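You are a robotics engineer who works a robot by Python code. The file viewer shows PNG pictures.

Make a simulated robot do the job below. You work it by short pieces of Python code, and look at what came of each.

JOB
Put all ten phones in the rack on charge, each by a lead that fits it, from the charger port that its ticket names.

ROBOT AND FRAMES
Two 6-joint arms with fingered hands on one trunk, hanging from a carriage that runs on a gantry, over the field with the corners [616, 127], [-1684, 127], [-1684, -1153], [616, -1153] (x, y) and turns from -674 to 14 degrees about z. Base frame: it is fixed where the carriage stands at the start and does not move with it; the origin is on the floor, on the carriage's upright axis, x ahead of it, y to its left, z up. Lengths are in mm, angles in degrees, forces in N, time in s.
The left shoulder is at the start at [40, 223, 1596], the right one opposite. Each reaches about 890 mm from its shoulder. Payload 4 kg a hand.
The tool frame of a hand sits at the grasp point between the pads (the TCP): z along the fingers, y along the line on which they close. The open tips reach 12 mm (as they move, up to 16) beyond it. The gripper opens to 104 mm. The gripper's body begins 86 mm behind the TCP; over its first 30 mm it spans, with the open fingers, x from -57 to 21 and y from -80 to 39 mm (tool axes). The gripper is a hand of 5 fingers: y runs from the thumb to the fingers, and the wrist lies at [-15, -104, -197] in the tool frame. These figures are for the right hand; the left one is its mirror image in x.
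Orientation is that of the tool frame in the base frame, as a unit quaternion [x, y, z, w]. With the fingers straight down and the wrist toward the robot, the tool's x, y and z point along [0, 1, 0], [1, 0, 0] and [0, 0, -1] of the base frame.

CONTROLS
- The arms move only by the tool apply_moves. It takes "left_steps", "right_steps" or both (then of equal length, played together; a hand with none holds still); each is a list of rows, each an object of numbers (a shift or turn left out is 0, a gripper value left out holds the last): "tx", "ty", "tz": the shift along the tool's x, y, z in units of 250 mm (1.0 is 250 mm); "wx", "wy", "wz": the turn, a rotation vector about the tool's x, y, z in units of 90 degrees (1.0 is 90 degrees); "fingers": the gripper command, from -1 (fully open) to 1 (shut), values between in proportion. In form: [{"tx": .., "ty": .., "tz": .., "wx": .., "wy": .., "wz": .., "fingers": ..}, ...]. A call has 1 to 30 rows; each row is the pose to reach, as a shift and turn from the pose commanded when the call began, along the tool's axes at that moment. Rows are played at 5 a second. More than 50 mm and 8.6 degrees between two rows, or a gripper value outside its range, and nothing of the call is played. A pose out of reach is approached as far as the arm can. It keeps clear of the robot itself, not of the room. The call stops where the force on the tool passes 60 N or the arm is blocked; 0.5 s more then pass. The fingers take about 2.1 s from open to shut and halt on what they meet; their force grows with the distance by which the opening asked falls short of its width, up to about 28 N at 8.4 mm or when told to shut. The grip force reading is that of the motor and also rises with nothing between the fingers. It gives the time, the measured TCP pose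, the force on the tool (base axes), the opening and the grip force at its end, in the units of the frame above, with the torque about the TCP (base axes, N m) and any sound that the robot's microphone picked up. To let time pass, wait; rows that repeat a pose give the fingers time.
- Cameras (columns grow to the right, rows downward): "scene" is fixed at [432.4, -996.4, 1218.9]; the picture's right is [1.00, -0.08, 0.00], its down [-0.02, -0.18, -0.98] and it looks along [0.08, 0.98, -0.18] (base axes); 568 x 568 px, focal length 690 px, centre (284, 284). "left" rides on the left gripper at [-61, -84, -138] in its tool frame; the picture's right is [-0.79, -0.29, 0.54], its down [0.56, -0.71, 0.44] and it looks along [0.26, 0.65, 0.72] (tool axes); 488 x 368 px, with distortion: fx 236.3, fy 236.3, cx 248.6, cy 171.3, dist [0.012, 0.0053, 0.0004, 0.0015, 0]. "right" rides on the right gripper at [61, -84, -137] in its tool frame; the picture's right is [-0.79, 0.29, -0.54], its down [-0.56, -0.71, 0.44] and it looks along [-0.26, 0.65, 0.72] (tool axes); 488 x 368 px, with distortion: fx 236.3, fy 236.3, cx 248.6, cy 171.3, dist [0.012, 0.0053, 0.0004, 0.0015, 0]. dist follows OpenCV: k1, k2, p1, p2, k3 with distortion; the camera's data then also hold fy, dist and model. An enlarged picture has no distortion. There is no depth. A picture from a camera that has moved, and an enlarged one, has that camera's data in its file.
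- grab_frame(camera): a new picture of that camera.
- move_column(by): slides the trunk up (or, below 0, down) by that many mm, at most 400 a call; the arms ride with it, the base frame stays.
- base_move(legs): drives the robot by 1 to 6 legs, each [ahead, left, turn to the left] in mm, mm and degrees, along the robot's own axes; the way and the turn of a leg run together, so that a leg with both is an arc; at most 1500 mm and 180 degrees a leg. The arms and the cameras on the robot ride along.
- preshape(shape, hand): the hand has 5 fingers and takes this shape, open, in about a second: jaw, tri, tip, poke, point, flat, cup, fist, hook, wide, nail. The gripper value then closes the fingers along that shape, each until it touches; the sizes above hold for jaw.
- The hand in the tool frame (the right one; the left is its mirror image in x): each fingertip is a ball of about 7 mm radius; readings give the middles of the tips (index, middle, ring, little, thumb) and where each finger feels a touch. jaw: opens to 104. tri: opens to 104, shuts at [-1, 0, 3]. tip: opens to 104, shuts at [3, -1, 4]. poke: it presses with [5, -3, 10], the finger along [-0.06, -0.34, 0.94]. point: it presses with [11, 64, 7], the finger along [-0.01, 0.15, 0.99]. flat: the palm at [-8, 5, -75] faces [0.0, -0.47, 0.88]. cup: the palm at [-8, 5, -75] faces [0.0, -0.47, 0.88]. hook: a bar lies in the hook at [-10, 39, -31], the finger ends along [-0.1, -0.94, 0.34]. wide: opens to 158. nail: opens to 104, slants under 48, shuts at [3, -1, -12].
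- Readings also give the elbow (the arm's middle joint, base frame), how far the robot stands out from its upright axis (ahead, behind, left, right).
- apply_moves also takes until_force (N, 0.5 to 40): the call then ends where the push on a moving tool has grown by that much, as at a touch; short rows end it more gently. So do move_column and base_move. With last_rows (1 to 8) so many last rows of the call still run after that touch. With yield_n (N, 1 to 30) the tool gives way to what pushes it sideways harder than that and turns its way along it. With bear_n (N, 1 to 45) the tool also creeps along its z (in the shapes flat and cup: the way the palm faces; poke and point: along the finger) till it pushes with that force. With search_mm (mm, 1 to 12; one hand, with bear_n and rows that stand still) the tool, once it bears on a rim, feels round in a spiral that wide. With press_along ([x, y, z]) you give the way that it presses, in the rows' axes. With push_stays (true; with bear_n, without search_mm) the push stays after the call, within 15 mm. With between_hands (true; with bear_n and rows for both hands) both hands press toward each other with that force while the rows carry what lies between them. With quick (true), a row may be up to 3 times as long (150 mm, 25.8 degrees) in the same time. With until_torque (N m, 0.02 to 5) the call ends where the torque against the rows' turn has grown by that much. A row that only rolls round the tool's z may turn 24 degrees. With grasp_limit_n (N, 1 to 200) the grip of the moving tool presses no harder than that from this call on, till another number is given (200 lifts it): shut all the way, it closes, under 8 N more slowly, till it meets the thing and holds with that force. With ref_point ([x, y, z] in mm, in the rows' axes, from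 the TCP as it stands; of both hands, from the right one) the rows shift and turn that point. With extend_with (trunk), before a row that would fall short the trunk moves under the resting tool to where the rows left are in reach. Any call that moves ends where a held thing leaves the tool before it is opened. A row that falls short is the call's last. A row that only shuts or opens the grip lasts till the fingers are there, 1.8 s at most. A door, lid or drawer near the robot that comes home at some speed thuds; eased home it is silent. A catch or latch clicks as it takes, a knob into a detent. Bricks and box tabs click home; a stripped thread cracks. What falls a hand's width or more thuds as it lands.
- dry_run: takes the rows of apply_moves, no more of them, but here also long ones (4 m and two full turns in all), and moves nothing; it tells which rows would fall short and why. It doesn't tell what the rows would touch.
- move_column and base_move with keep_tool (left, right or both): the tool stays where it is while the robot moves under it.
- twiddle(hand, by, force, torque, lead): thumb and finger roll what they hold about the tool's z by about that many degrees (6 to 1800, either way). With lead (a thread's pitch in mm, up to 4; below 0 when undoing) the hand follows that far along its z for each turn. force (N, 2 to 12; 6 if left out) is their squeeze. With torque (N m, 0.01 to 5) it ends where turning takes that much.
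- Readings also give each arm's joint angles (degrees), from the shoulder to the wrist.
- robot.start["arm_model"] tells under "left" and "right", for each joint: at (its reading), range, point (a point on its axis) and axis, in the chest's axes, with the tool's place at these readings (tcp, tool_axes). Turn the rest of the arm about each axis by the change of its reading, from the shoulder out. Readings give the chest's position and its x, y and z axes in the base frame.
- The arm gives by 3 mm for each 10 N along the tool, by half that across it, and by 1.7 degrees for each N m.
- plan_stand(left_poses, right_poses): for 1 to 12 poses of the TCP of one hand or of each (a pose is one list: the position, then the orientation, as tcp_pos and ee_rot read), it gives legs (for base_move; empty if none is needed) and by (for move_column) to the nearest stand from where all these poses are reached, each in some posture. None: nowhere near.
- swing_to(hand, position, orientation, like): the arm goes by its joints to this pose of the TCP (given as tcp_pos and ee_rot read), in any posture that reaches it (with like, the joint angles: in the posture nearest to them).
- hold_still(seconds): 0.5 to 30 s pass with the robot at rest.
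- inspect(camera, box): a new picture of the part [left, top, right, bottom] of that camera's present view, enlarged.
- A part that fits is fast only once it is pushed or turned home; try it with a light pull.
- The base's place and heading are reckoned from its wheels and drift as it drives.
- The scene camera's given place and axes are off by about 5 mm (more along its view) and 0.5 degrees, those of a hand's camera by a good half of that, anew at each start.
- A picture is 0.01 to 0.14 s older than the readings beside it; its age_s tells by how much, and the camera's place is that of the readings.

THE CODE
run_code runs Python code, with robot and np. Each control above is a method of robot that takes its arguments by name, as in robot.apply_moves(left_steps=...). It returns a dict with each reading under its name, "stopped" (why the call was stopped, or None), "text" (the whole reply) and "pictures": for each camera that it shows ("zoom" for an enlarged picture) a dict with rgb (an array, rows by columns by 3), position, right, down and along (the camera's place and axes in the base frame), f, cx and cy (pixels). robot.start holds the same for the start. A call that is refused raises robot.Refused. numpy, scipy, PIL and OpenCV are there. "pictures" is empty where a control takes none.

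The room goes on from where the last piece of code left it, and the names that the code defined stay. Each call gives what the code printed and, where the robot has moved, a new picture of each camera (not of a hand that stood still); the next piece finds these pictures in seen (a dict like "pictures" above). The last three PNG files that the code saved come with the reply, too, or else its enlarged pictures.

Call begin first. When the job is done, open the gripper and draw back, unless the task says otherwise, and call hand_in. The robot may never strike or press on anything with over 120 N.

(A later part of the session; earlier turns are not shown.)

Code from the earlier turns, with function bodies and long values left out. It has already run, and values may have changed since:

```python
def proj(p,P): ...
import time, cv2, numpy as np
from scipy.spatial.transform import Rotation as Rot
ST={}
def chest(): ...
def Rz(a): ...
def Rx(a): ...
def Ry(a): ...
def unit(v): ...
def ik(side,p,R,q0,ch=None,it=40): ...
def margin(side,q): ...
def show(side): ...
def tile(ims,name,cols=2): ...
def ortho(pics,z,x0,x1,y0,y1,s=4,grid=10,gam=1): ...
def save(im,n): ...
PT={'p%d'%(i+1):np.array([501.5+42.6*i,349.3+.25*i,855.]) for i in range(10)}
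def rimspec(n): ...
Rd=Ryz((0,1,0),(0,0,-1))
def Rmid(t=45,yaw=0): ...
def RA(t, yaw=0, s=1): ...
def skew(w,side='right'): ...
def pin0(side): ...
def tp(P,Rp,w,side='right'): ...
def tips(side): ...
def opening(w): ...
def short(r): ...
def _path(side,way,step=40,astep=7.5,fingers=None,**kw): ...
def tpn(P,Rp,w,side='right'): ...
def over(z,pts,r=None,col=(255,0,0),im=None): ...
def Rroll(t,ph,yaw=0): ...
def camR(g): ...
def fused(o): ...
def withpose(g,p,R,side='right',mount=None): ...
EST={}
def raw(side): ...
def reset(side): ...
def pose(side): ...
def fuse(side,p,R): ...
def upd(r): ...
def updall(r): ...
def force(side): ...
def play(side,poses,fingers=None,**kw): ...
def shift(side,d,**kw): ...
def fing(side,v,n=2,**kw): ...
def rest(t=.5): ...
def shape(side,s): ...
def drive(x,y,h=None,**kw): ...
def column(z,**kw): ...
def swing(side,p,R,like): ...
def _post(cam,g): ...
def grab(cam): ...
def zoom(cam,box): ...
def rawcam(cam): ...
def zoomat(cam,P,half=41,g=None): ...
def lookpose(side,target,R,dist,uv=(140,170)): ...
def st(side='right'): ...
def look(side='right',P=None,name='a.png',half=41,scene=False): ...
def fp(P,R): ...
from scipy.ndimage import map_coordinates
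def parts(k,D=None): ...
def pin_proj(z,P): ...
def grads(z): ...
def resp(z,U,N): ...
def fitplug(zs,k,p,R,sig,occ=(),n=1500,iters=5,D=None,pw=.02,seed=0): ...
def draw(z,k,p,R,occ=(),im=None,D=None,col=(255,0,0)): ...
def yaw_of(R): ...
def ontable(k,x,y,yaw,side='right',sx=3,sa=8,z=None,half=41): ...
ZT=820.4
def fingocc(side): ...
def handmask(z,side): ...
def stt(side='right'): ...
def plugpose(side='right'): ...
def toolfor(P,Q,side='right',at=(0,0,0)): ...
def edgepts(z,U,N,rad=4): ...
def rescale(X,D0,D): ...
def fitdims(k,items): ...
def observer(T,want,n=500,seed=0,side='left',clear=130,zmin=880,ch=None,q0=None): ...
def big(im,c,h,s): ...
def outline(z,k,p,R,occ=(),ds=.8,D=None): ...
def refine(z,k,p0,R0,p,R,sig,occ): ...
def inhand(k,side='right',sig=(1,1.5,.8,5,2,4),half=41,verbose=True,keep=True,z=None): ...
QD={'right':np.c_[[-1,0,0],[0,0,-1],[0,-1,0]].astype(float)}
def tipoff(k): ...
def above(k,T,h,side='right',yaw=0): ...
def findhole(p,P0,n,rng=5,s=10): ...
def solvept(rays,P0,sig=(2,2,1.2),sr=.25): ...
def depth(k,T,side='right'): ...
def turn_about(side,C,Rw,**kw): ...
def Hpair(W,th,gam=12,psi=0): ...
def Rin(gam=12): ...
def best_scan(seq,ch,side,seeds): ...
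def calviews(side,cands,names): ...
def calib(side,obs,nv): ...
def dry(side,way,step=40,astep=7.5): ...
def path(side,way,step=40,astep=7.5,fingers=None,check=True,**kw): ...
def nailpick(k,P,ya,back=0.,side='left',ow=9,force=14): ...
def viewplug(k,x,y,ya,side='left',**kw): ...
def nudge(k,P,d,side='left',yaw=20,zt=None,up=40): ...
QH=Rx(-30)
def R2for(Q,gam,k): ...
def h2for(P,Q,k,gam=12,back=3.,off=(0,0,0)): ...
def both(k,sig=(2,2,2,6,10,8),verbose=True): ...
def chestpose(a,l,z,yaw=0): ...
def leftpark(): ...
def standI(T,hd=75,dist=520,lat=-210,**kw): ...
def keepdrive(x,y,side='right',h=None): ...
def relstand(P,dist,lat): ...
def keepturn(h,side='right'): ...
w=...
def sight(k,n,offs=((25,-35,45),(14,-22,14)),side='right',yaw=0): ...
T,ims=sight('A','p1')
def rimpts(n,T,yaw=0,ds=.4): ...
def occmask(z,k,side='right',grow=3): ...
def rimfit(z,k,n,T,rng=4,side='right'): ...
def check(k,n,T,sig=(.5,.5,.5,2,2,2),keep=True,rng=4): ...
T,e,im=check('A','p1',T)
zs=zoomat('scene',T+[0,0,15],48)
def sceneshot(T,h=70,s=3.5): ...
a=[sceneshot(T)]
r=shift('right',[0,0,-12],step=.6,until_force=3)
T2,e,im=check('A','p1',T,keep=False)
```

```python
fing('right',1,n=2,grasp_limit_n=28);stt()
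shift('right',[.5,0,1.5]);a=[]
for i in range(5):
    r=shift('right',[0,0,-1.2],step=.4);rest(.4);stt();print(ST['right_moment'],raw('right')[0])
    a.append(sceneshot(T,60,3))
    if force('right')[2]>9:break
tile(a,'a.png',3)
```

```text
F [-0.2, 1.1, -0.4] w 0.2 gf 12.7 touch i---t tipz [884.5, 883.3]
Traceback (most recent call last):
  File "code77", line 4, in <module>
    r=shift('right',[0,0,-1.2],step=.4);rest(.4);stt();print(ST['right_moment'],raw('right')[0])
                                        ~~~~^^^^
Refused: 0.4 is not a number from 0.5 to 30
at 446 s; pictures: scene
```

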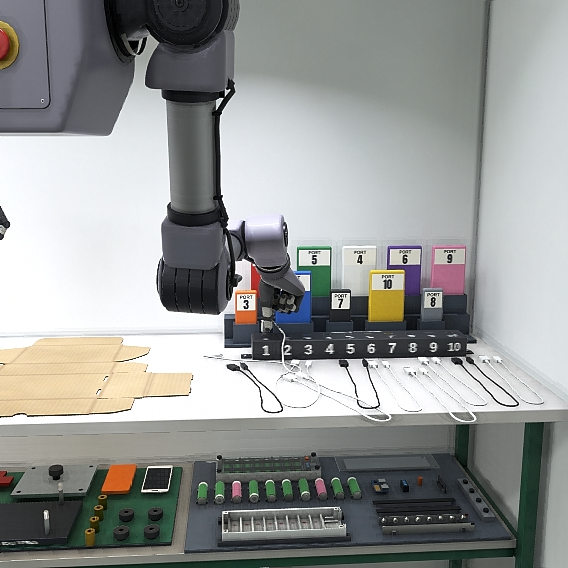

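```python
a=[sceneshot(T,60,3)];stt()
for i in range(5):
    r=shift('right',[0,0,-1.0],step=.4);rest();stt();print(ST['right_moment'],raw('right')[0])
    a.append(sceneshot(T,60,3))
    if force('right')[2]>8:break
tile(a,'a.png',3)
```

```text
F [0.2, 1.0, 0.7] w 0.2 gf 13.0 touch i---t tipz [884.8, 883.3]
F [0.3, -0.8, 1.8] w 0.2 gf 12.8 touch i---t tipz [883.9, 882.4]
[0.02, -0.01, 0.02] [507.7 349.6 887.4]
F [-0.4, -0.3, 0.3] w 0.2 gf 12.4 touch None tipz [894.0, 888.9]
[0.02, 0.01, 0.04] [506.2 348.6 885.9]
F [-0.2, 0.6, 0.0] w 0.2 gf 12.4 touch None tipz [891.1, 889.0]
[0.01, 0.01, 0.0] [506.1 348.6 886. ]
F [0.3, -0.1, -0.1] w 0.2 gf 12.8 touch None tipz [889.8, 887.8]
[0.03, 0.0, 0.02] [506.2 347.  882.7]
F [0.5, 0.4, -0.5] w 0.2 gf 12.5 touch None tipz [888.9, 886.8]
[-0.03, 0.01, 0.01] [506.5 349.2 883.1]
at 454 s; pictures: scene, right, a.png
```

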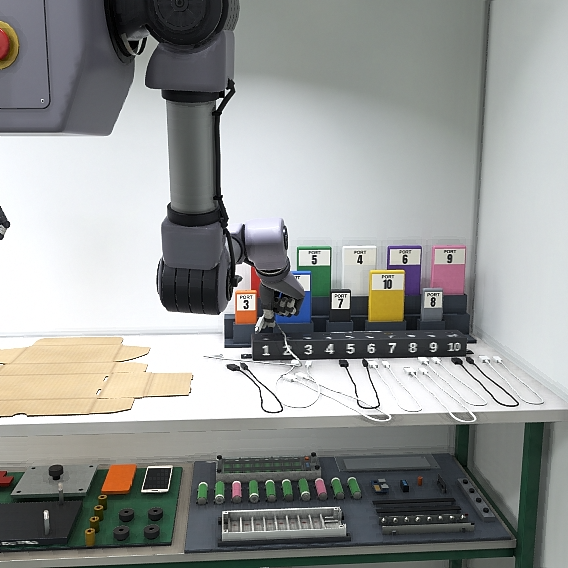

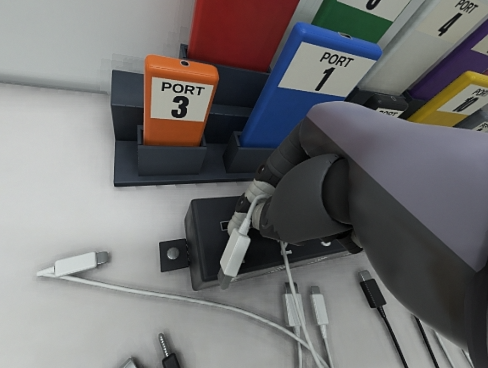

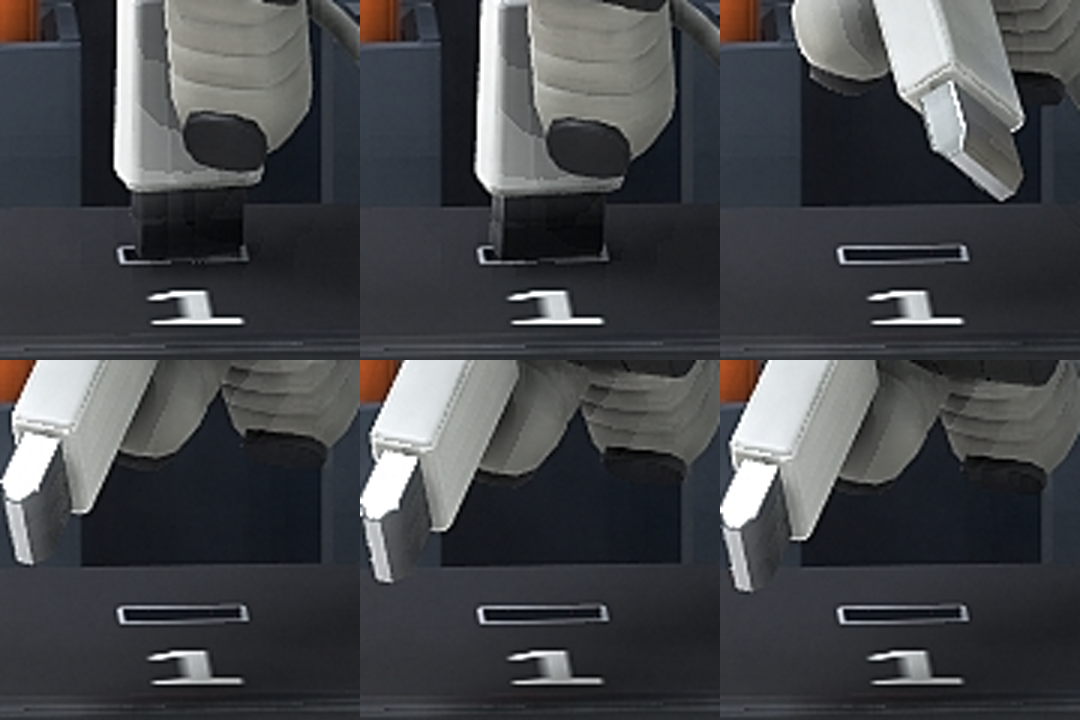

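```python
fing('right',1,n=1,grasp_limit_n=5)
shift('right',[0,0,30]);keepdrive(90,-220)
p,R=pose('right');path('right',[(np.array([410,340,900.]),R),(np.array([405,335,860.]),R)],step=10);a=[grab('right')['rgb']]
path('right',[(np.array([410,322,842.]),R)],step=3,until_force=2);a.append(grab('right')['rgb'])
fing('right',opening(30));a.append(grab('right')['rgb']);shift('right',[10,0,60],step=10);a.append(grab('right')['rgb'])
tile(a,'a.png')
```

```text
at 467 s; pictures: scene, right, left, a.png
```

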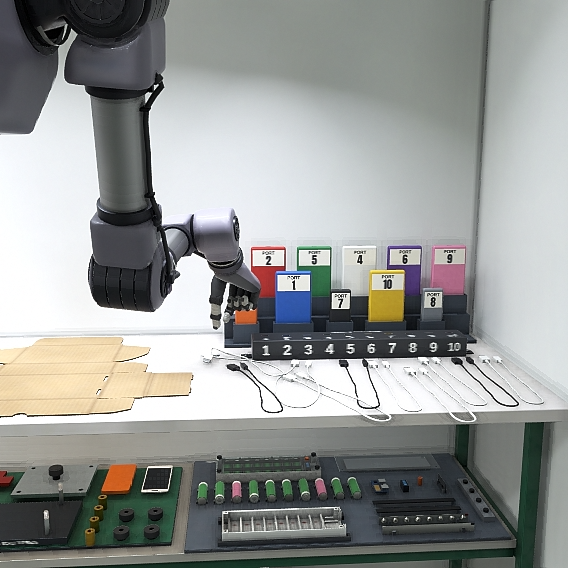

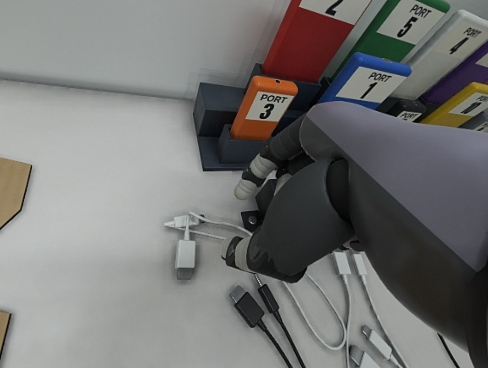

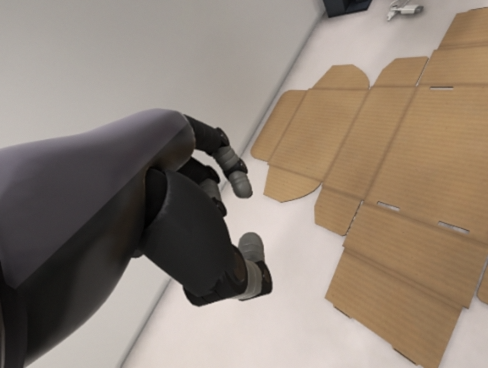

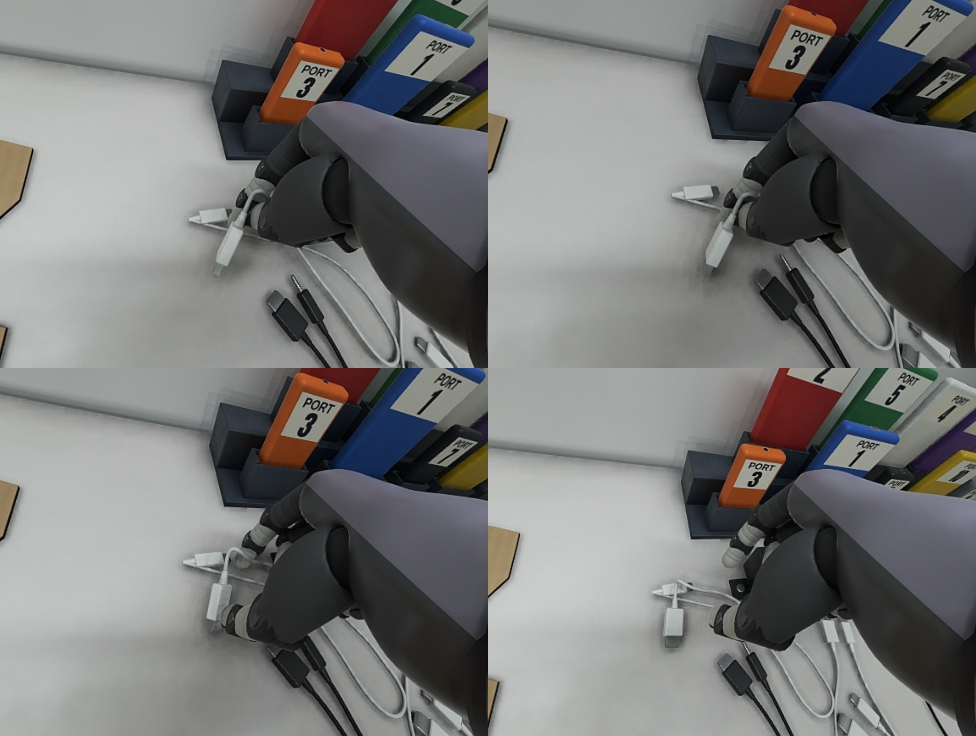

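```python
z=zoomat('right',(385,312,824),50);P,a_,s,im=ontable('A',385,312,165,'right',sx=5,sa=12,z=z);print(P,a_,s);pA=P;ya=a_
drive(60,-300,80)
w=[(np.array([440,300,930.]),Rmid(30)),(np.array([425,320,895.]),Rz(-10)@Rmid(62))];path('right',w);rest();print(rawcam('right')['position'])
tip=pA+Rz(ya)@tipoff('A');z=zoomat('right',tip)
tile([im,big(z['rgb'],proj(z,tip),100,5)],'a.png')
```

```text
[388.64 322.39 824.45] 170.41038767017469 0.6531983654992529
Traceback (most recent call last):
  File "code80", line 3, in <module>
    w=[(np.array([440,300,930.]),Rmid(30)),(np.array([425,320,895.]),Rz(-10)@Rmid(62))];path('right',w);rest();print(rawcam('right')['position'])
                                                                                        ~~~~^^^^^^^^^^^
  File "code61", line 6, in path
    if 'every row is in reach' not in r['text']: raise RuntimeError('dry: '+r['text'].split('\n')[0][:200])
                                                 ^^^^^^^^^^^^^^^^^^^^^^^^^^^^^^^^^^^^^^^^^^^^^^^^^^^^^^^^^^
RuntimeError: dry: right hand would fall short: row 10, 11 (row 10: the arm can't take that pose from this posture; short by 8.0 mm and 6.0 degrees; another posture of the arm reaches the last pose; with extend_with the
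at 469 s; pictures: scene, right, left, 799_zoom.png
```

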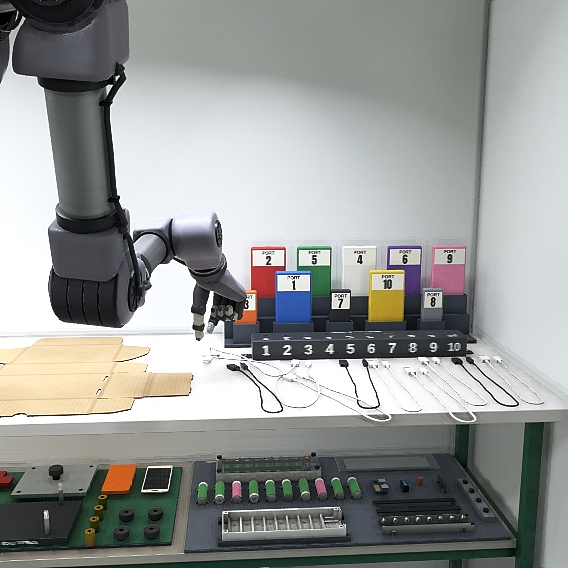

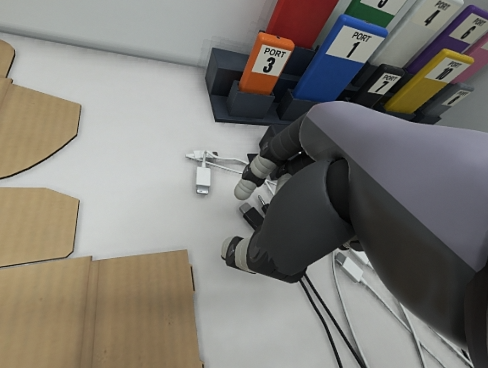

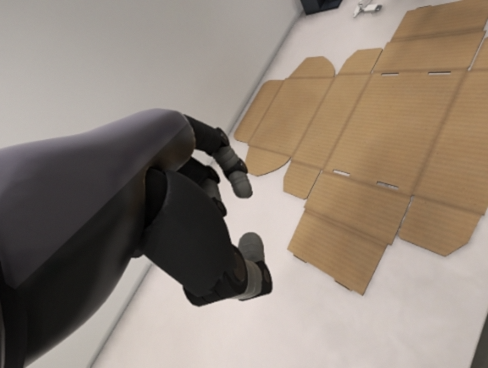

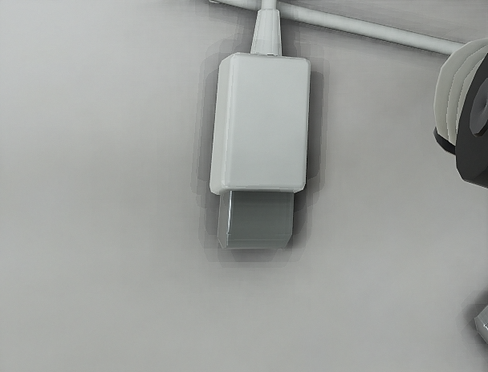

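```python
w=[(np.array([420,280,930.]),Rroll(20,-120)),(np.array([345,345,890.]),Rroll(62,-175))];path('right',w);rest();print(rawcam('right')['position'])
tip=pA+Rz(ya)@tipoff('A');z=zoomat('right',tip);a=[big(z['rgb'],proj(z,tip),100,4)]
shift('right',[-50,0,0]);rest();print(rawcam('right')['position']);z=zoomat('right',tip);a.append(big(z['rgb'],proj(z,tip),100,4))
tile(a,'a.png')
```

```text
[423.28 193.16 893.94]
[373.55 192.98 893.64]
at 476 s; pictures: scene, right, a.png
```

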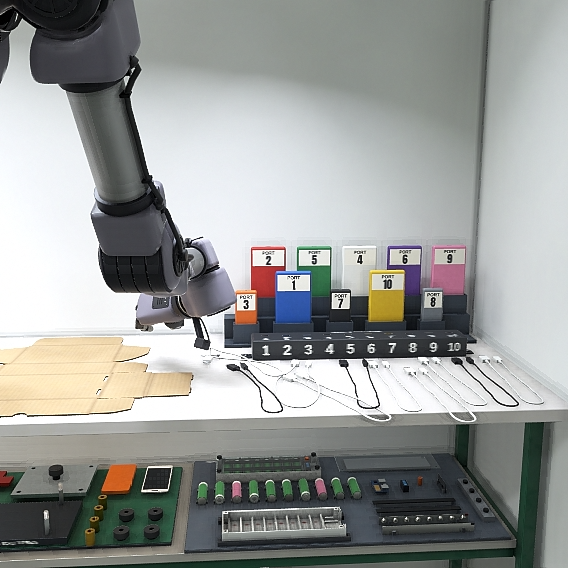

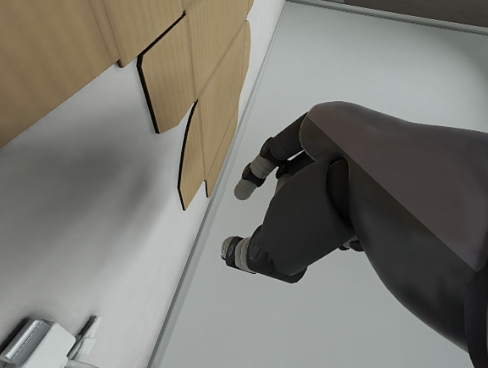

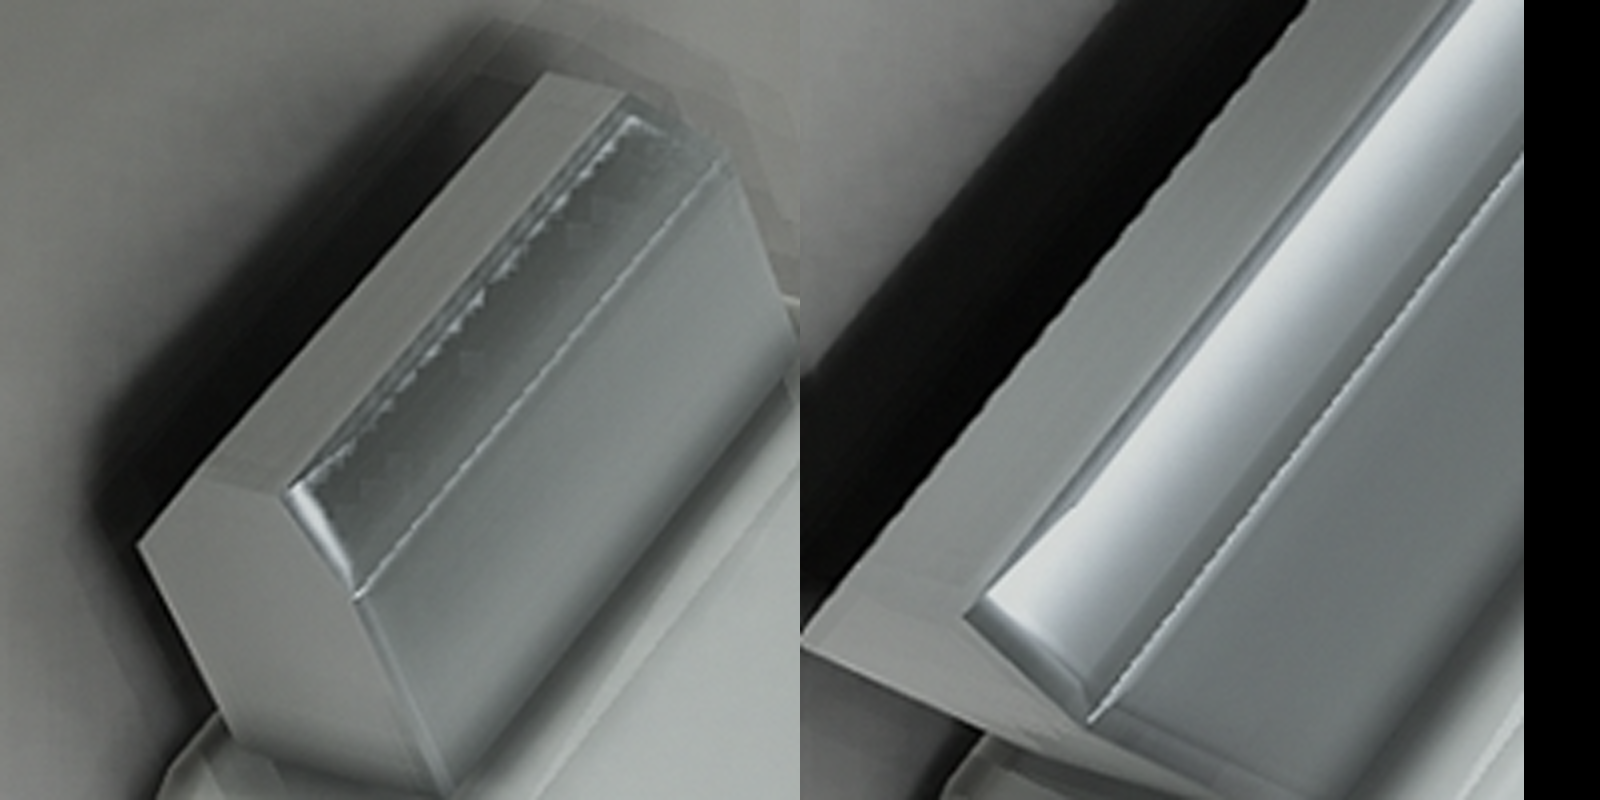

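```python
path('right',[(np.array([380,300,940.]),Rroll(30,-140)),(np.array([500,280,1010.]),Rx(-15)@Rd)]);rest()
def topmap(x0,x1,y0,y1,s=2.5,side='right',cells=None,half=60):
    g=grab(side);zs=[g]
    for P in (cells or []): zs.append(zoomat(side,(P[0],P[1],ZT+4),half))
    return ortho(zs,ZT+4,x0,x1,y0,y1,s,grid=20)
save(topmap(240,640,120,440,2.6,cells=[(400,320),(470,250)]),'a.png')
```

```text
at 480 s; pictures: scene, right, a.png
```

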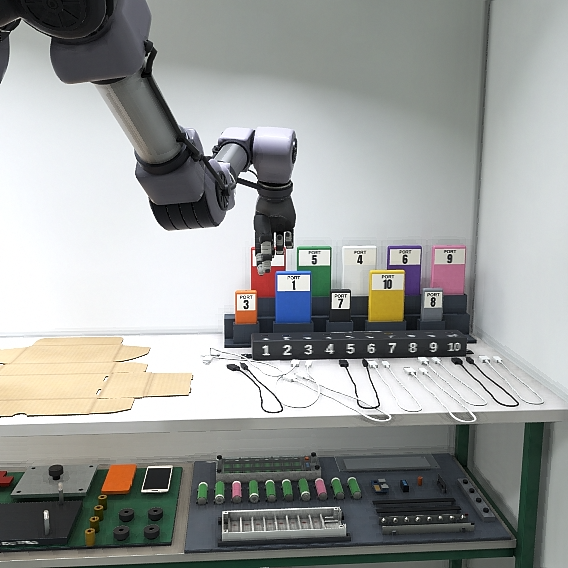

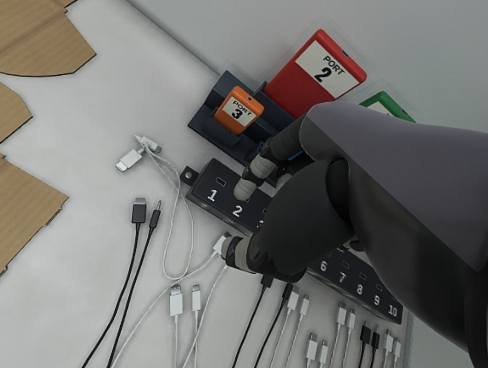

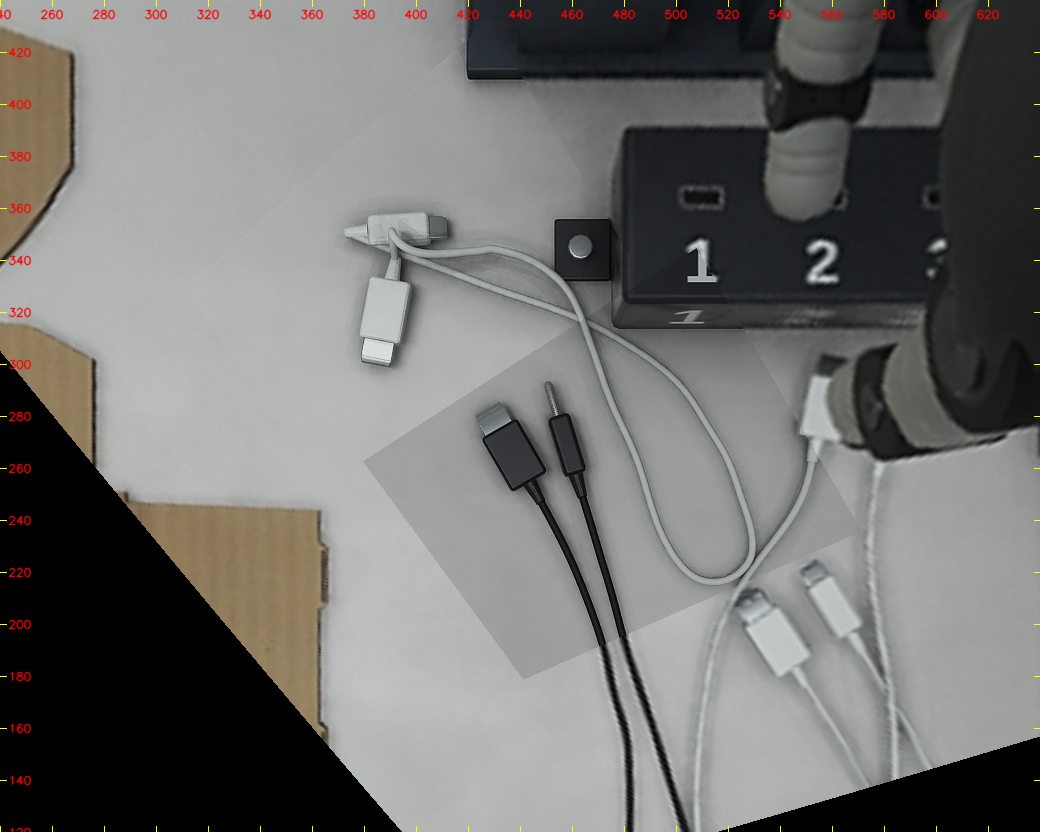

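```python
shape('right','nail');fing('right',opening(25))
path('right',[(np.array([440,300,930.]),RA(0,120)),tpn((388,322,880),RA(0,170),16)])
nailpick('A',np.array([388.3,321.5,824.4]),169.5,side='right',force=10)
path('right',[toolfor((360,310,840),Rz(120)),toolfor((335,325,838),Rz(70)),toolfor((325,345,836),Rz(20)),toolfor((328,345,832),Rz(10))],step=15,astep=6)
r=shift('right',[0,0,-12],step=1.5,until_force=1.5);stt();fing('right',opening(26));shift('right',[0,0,50])
path('right',[(np.array([460,290,960.]),Rx(-10)@RA(0,70))]);rest()
save(topmap(260,560,200,420,3,cells=[(340,340),(400,320)]),'a.png')
```

```text
Traceback (most recent call last):
  File "code83", line 2, in <module>
    path('right',[(np.array([440,300,930.]),RA(0,120)),tpn((388,322,880),RA(0,170),16)])
    ~~~~^^^^^^^^^^^^^^^^^^^^^^^^^^^^^^^^^^^^^^^^^^^^^^^^^^^^^^^^^^^^^^^^^^^^^^^^^^^^^^^^
  File "code61", line 6, in path
    if 'every row is in reach' not in r['text']: raise RuntimeError('dry: '+r['text'].split('\n')[0][:200])
                                                 ^^^^^^^^^^^^^^^^^^^^^^^^^^^^^^^^^^^^^^^^^^^^^^^^^^^^^^^^^^
RuntimeError: dry: right hand would fall short: row 8, 9, 10 (row 8: the arm is stretched; short by 8.0 mm and 3.0 degrees; the last pose is in reach with the trunk moved by -150.0 mm; with extend_with the robot looks f
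at 483 s; pictures: scene, right
```

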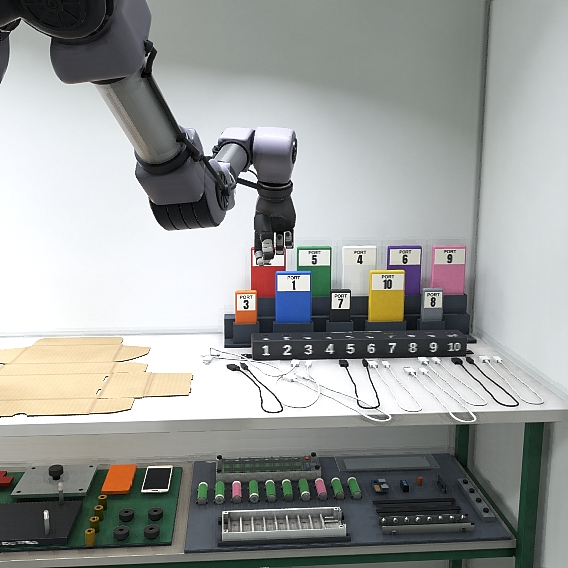

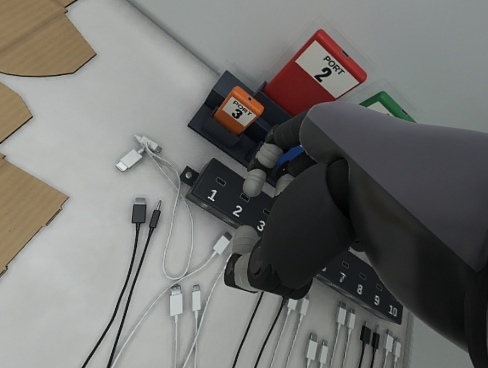

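```python
def qscore(side,q):
    return min((q[1]+11)*2.5,margin(side,q),q[3]-15,abs(q[5])-12)
def evalstand(side,seq,ch,q0):
    q,e,P=ik(side,*seq[0],q0,ch,30)
    if e>1:return -99
    m=qscore(side,q)
    for (p0,R0),(p1,R1) in zip(seq,seq[1:]):
        rv=Rot.from_matrix(R0.T@R1).as_rotvec();n=max(1,int(np.degrees(np.linalg.norm(rv))/25+.9))
        for k in range(1,n+1):
            q,e,P=ik(side,np.array(p0)+(np.array(p1)-p0)*k/n,R0@Rot.from_rotvec(rv*k/n).as_matrix(),q,ch,15)
            if e>2 or P[:,0].max()>935:return -99
            m=min(m,qscore(side,q))
    return m
def findstand(side,seq,hds=(55,70,85),q0=None,ymax=-135,top=3,cap=22):
    cp0,cR0=chest();H=np.degrees(np.arctan2(cR0[1,0],cR0[0,0]));C=np.mean([s[0] for s in seq],0);out=[];sg=1 if side=='left' else -1
    q0=q0 or (15,5,0,80,0,-60,0)
    for hd in hds:
        for dist in(400,460,520,580):
            for lat in(80,160,240,320,400):
                cp=C-Rz(hd)@[dist,sg*lat,0];cp[2]=cp0[2]
                if cp[1]>ymax or cp[0]>610:continue
                m=evalstand(side,seq,(cp,Rz(hd)),q0)
                if m>0:out.append((round(min(m,cap)-np.linalg.norm(cp-cp0)/60-abs(hd-H)/10,1),round(m),round(cp[0]),round(cp[1]),hd))
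    out.sort(reverse=True);return out[:top]
seq=[tpn((388,322,880),RA(0,90),16),tpn((388,322,828),RA(0,170),16),tpn((335,325,840),RA(0,70),16),tpn((328,345,828),RA(0,10),16)]
t=time.time();print(findstand('right',seq),time.time()-t)
```

```text
[(np.float64(1.1), 4, -2, -162, 85)] 0.24773836135864258
at 483 s; pictures: none, as the robot has not moved
```

```python
def findstand(side,seq,hds=(55,70,85),zs=None,q0=None,ymax=-135,top=3,cap=22):
    cp0,cR0=chest();H=np.degrees(np.arctan2(cR0[1,0],cR0[0,0]));C=np.mean([s[0] for s in seq],0);out=[];sg=1 if side=='left' else -1
    q0=q0 or (15,5,0,80,0,-60,0)
    for cz in zs or [cp0[2]]:
      for hd in hds:
        for dist in(400,450,500,550,600):
            for lat in(60,120,180,240,300,360,420):
                cp=C-Rz(hd)@[dist,sg*lat,0];cp[2]=cz
                if cp[1]>ymax or cp[0]>610:continue
                m=evalstand(side,seq,(cp,Rz(hd)),q0)
                if m>0:out.append((round(float(min(m,cap)-np.linalg.norm(cp-cp0)/60-abs(hd-H)/10),1),round(m),round(cp[0]),round(cp[1]),hd,round(cz)))
    out.sort(reverse=True);return out[:top]
o=findstand('right',seq,hds=(80,90,100),zs=(1300,1340));print(o)
_,m,x,y,h,cz=o[0]
path('right',[(np.array([440,200,1040.]),RA(0,90))]);column(cz);drive(x,y,h);show('right')
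path('right',[(np.array([400,300,930.]),RA(0,120)),tpn((388,322,880),RA(0,170),16)]);rest()
P,a_,s,im=ontable('A',388,322,170,'right',z=zoomat('right',(388,322,824)));print(P,a_,s);save(im,'a.png')
```

```text
[(18.7, 24, 35, -237, 100, 1340), (18.5, 24, 44, -286, 100, 1300), (18.3, 23, -58, -221, 90, 1300)]
right [224.8 359.5 991.4] y [-0.34  0.94 -0.  ] z [ 0.  0. -1.] F [-0.1, 0.5, 0.1] w 25.4 gf 0.2 q [20.1, 7.3, 0.0, 107.1, 12.7, -90.3, -5.7]
[387.87 321.16 824.45] 170.19375821712305 0.652470110950563
at 492 s; pictures: scene, right, left, a.png
```

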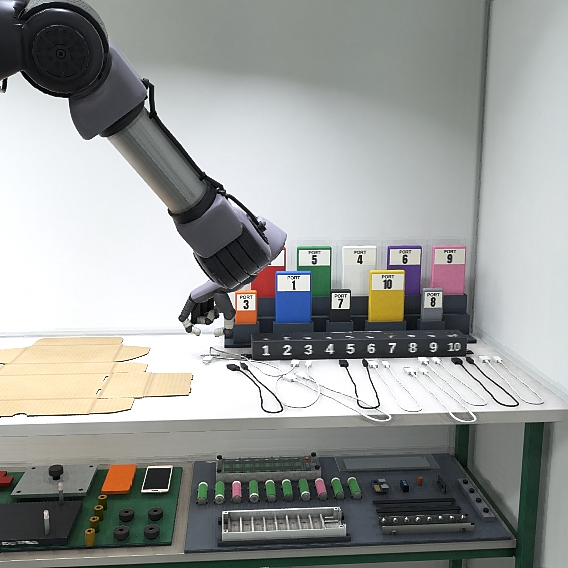

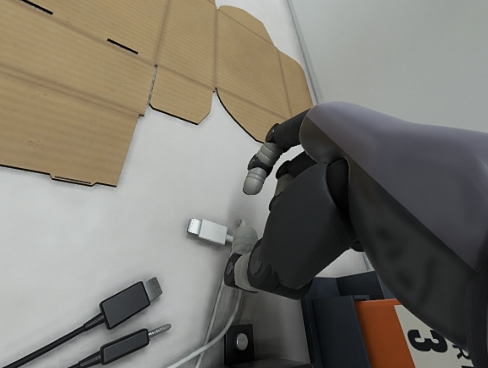

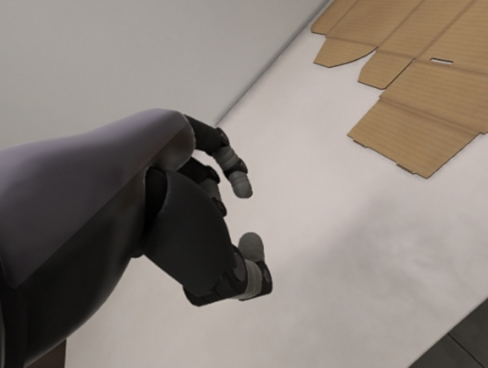

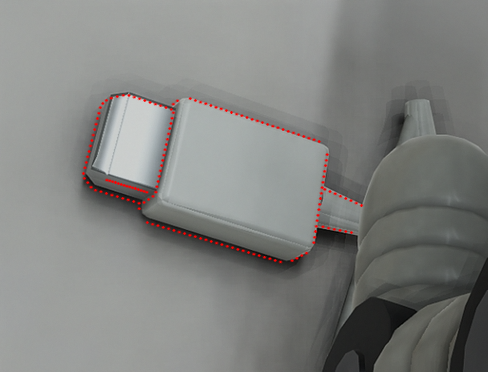

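```python
nailpick('A',P,a_,side='right',force=10)
path('right',[toolfor((360,310,840),Rz(120)),toolfor((335,325,838),Rz(70)),toolfor((325,345,836),Rz(20)),toolfor((328,345,832),Rz(10))],step=15,astep=6)
r=shift('right',[0,0,-12],step=1.5,until_force=1.5);stt();fing('right',opening(26));shift('right',[0,0,50])
path('right',[(np.array([460,290,960.]),Rx(-10)@RA(0,70))]);rest()
save(topmap(260,560,200,420,3,cells=[(340,340),(400,320)]),'a.png')
```

```text
F [-0.6, -0.9, 0.3] w 25.4 gf 0.1 touch ----t tipz [828.1, 827.8]
F [0.9, -1.3, 4.2] w 12.6 gf 4.7 touch i---t tipz [827.2, 828.5]
F [-0.3, -0.5, -0.5] w 10.3 gf 9.8 touch i---t tipz [841.8, 843.4]
F [0.0, 0.6, 1.2] w 10.2 gf 10.7 touch i---t tipz [828.1, 828.5]
at 514 s; pictures: scene, right, a.png
```

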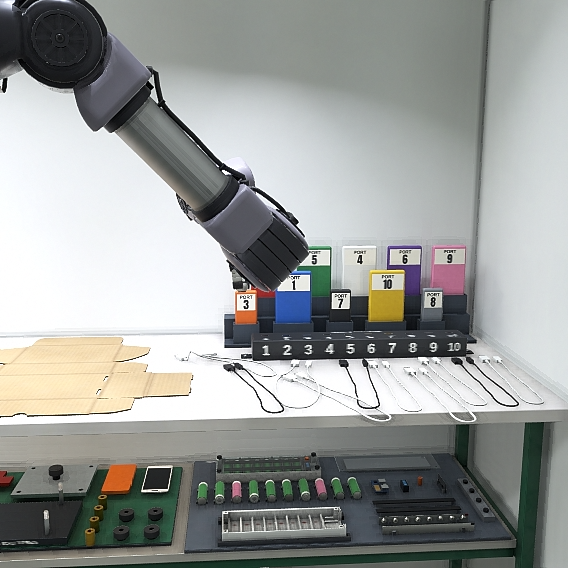

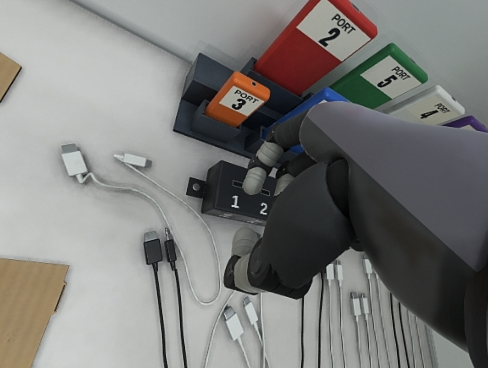

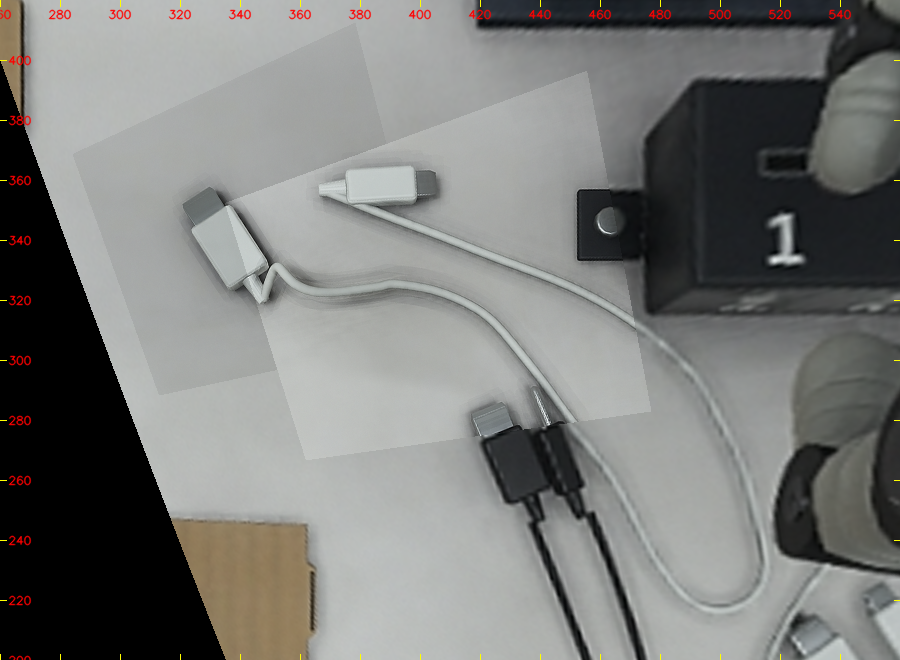

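```python
def rightpark(): path('right',[chestpose(450,-320,chest()[0][2]-340,10)])
def standH(W,**kw):
    c=np.array([W[0],W[1],0])-Rz(55)@[571,24,0];return drive(c[0],c[1],55,**kw)
rightpark();column(1389);W=np.array([450,210,935.]);standH(W);print(ST['robot x, y, heading'])
shape('right','tri');fing('right',opening(18),grasp_limit_n=8)
pA,ya,im=viewplug('A',336,337,33);a=[im]
nailpick('A',pA,ya,back=-7.5)
z,im=inhand('A','left');a.append(im)
path('left',[toolfor((400,280,900),Rz(10),'left'),toolfor(W,QH,'left')],step=25);stt('left')
TRI0=np.array([-.7,-.4,3.5])
def h2for(P,Q,k,gam=10,back=5.,off=(0,0,0)):
    R=Q@Rz(gam)@Rmid(90);return P+Q@(np.array([0,-back,0])+off)-R@TRI0,R
P,Q=plugpose('left')
path('right',[(np.array([640,50,1010.]),Rz(-15)@Rmid(35)),h2for(P,Q,'A',off=(45,-55,0))]);rest()
z,im=inhand('A','left');a.append(im)
zr=zoomat('right',P,60);a.append(draw(zr,'A',*plugpose('left')));tile(a,'a.png',2)
```

```text
[141.7, -273.5, 55.4]
A [335.52 337.07 824.45] 33.5 0.65
F [0.3, -0.2, -0.4] w 25.4 gf 0.0 touch None tipz [827.0, 826.2]
F [-1.6, 0.2, 3.7] w 11.6 gf 4.8 touch i---t tipz [828.0, 830.1]
F [-0.4, 0.3, 0.6] w 10.5 gf 13.5 touch i---t tipz [842.4, 844.3]
fit 0.57 moved [ 0.82  1.21 -1.38 -0.64  2.65 -1.41] sd [0.2 0.2 0.4 0.3 0.8 0.2] tips in plug [12.4  6.1  4.6] [-13.4   7.8   5.3]
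F [-0.3, 0.7, -0.5] w 9.9 gf 14.1 touch i---t tipz [935.9, 934.0]
fit 0.58 moved [ 0.71  0.65 -1.35  0.64  1.26  0.41] sd [0.3 0.2 0.4 0.4 0.8 0.3] tips in plug [11.6  5.4  6.2] [-13.7   7.3   4.4]
at 541 s; pictures: scene, right, left, a.png
```

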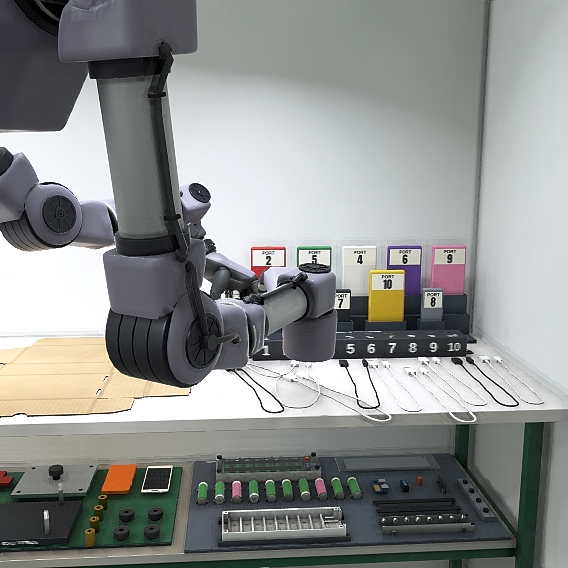

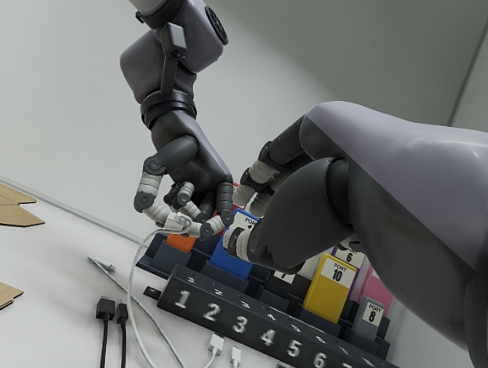

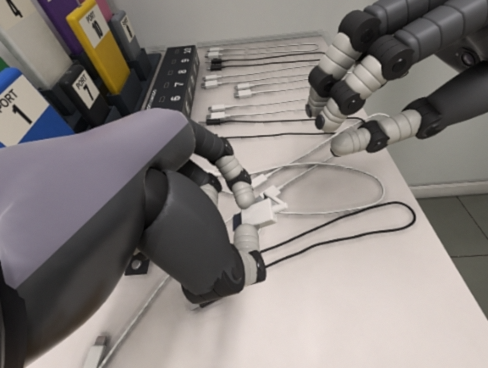

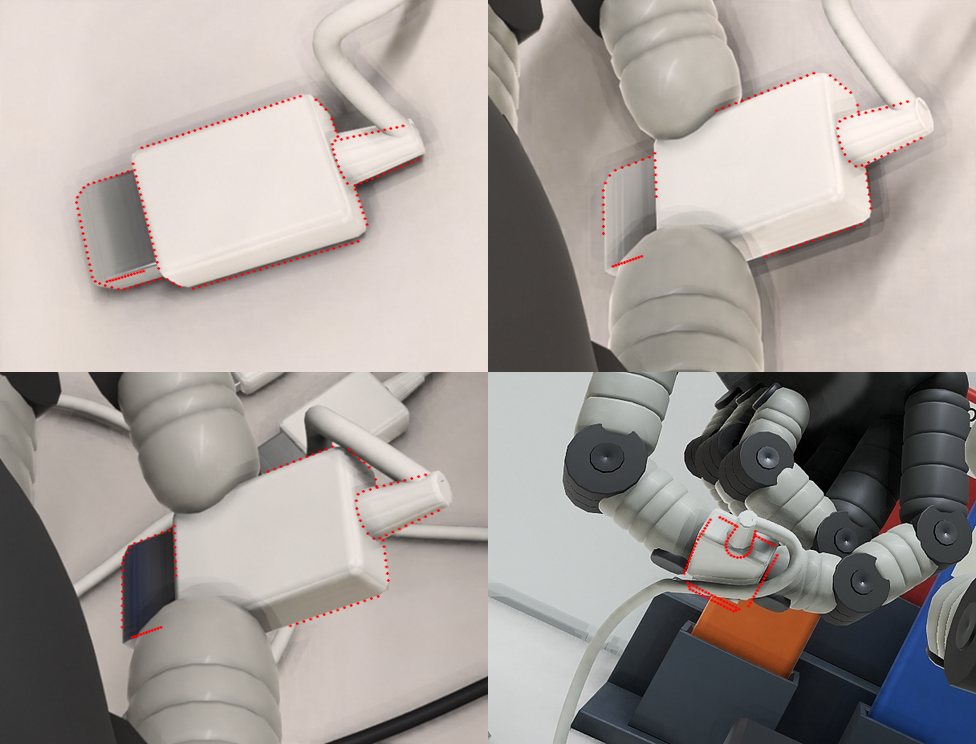

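```python
shift('right',[90,-40,20])
a=[]
for Qx,Pz in((Rx(20),(430,230,980)),(Rx(60),(420,250,1060))):
    path('left',[toolfor(Pz,Qx,'left')],step=25);rest()
    a.append(zoomat('left',plugpose('left')[0],60)['rgb']);a.append(zoomat('right',plugpose('left')[0]-[0,0,20],90)['rgb'])
tile(a,'a.png')
```

```text
Traceback (most recent call last):
  File "code88", line 4, in <module>
    path('left',[toolfor(Pz,Qx,'left')],step=25);rest()
    ~~~~^^^^^^^^^^^^^^^^^^^^^^^^^^^^^^^^^^^^^^^^
  File "code61", line 6, in path
    if 'every row is in reach' not in r['text']: raise RuntimeError('dry: '+r['text'].split('\n')[0][:200])
                                                 ^^^^^^^^^^^^^^^^^^^^^^^^^^^^^^^^^^^^^^^^^^^^^^^^^^^^^^^^^^
RuntimeError: dry: left hand would fall short: row 3, 4, 5, 6, 7 (row 3: the arm would meet the robot's body; short by 10.0 mm and 8.0 degrees; the last pose is in reach with the trunk moved by 50.0 mm; with extend_with
at 543 s; pictures: scene, right
```

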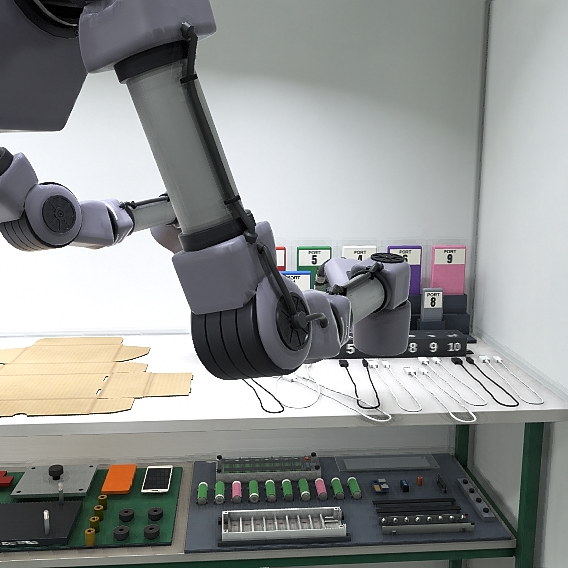

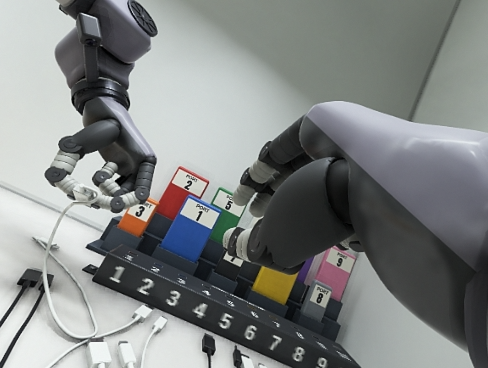

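```python
a=[]
for Qx,Pz in((Rx(15),(350,260,980)),(Rz(-15)@Rx(60),(340,310,1060))):
    path('left',[toolfor(Pz,Qx,'left')],step=25);rest()
    a.append(zoomat('left',plugpose('left')[0],60)['rgb']);a.append(zoomat('scene',plugpose('left')[0]-[0,0,40],70)['rgb'])
tile(a,'a.png')
```

```text
Traceback (most recent call last):
  File "code89", line 3, in <module>
    path('left',[toolfor(Pz,Qx,'left')],step=25);rest()
    ~~~~^^^^^^^^^^^^^^^^^^^^^^^^^^^^^^^^^^^^^^^^
  File "code61", line 6, in path
    if 'every row is in reach' not in r['text']: raise RuntimeError('dry: '+r['text'].split('\n')[0][:200])
                                                 ^^^^^^^^^^^^^^^^^^^^^^^^^^^^^^^^^^^^^^^^^^^^^^^^^^^^^^^^^^
RuntimeError: dry: left hand would fall short: row 4, 5, 6 (row 4: the arm would meet the robot's body; short by 22.0 mm and 8.0 degrees; another posture of the arm reaches the last pose; with extend_with the robot look
at 543 s; pictures: scene
```

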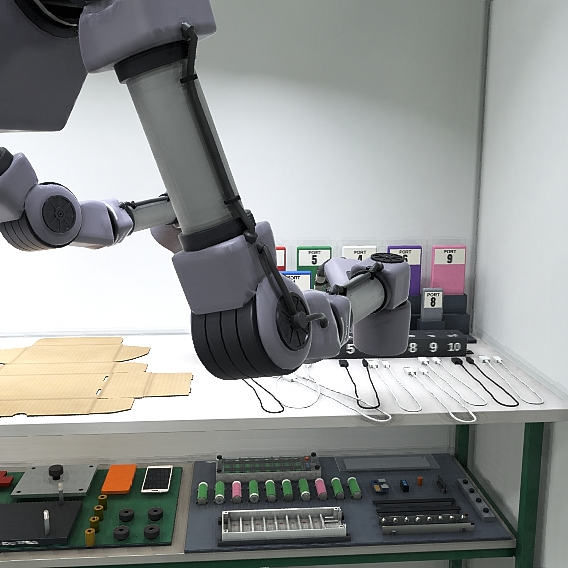

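```python
a=[]
for Qx,Pz in((Rz(-35)@Rx(0),(370,250,970)),(Rz(-45)@Rx(55),(380,270,1060))):
    path('left',[toolfor(Pz,Qx,'left')],step=25);rest()
    a.append(zoomat('left',plugpose('left')[0],60)['rgb']);a.append(zoomat('right',plugpose('left')[0]-[0,0,30],70)['rgb'])
tile(a,'a.png')
```

```text
at 548 s; pictures: scene, left, a.png
```

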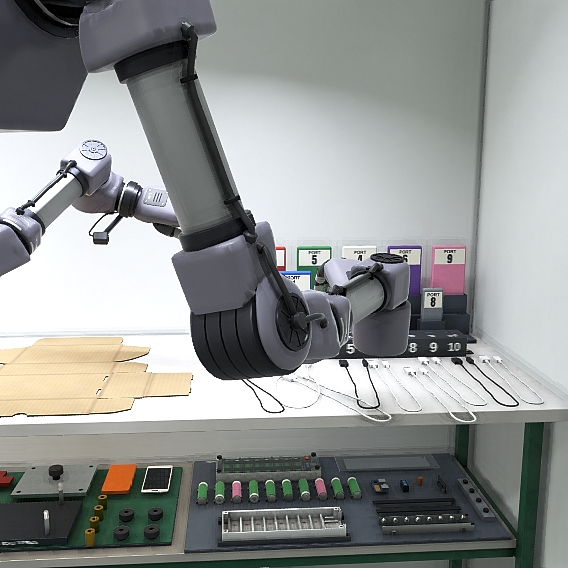

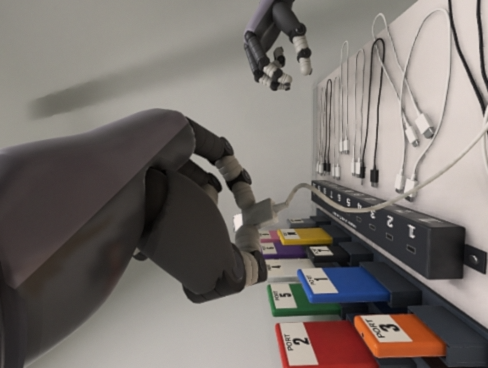

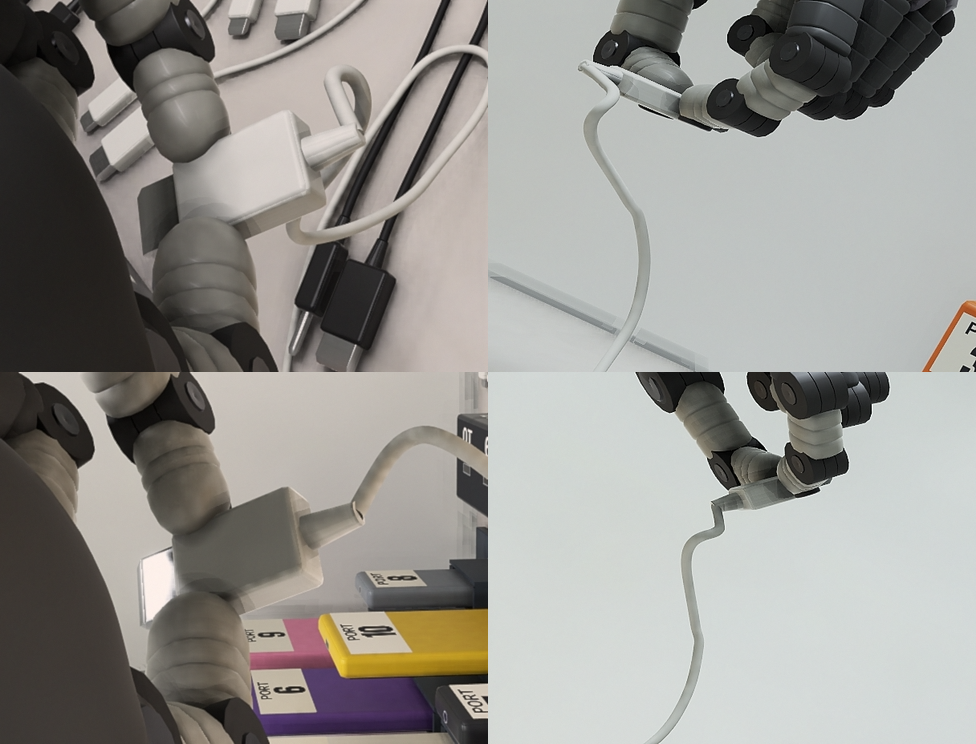

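```python
path('left',[toolfor((380,270,1120),Rz(-45)@Rx(70),'left')],step=25);rest(2)
path('left',[toolfor((370,250,980),Rz(-35),'left'),toolfor(W+[0,0,15],Rx(-22),'left')],step=25);rest()
z,im=inhand('A','left');P,Q=plugpose('left')
path('right',[h2for(P,Q,'A',off=(45,-55,0))]);rest()
zr=zoomat('right',P,60);tile([im,draw(zr,'A',*plugpose('left'))],'a.png')
```

```text
fit 0.60 moved [ 0.1   0.16 -0.67  1.28  0.98  0.81] sd [0.2 0.2 0.4 0.4 0.8 0.3] tips in plug [11.5  5.2  6.9] [-14.5   7.4   5.7]
at 557 s; pictures: scene, right, left, a.png
```

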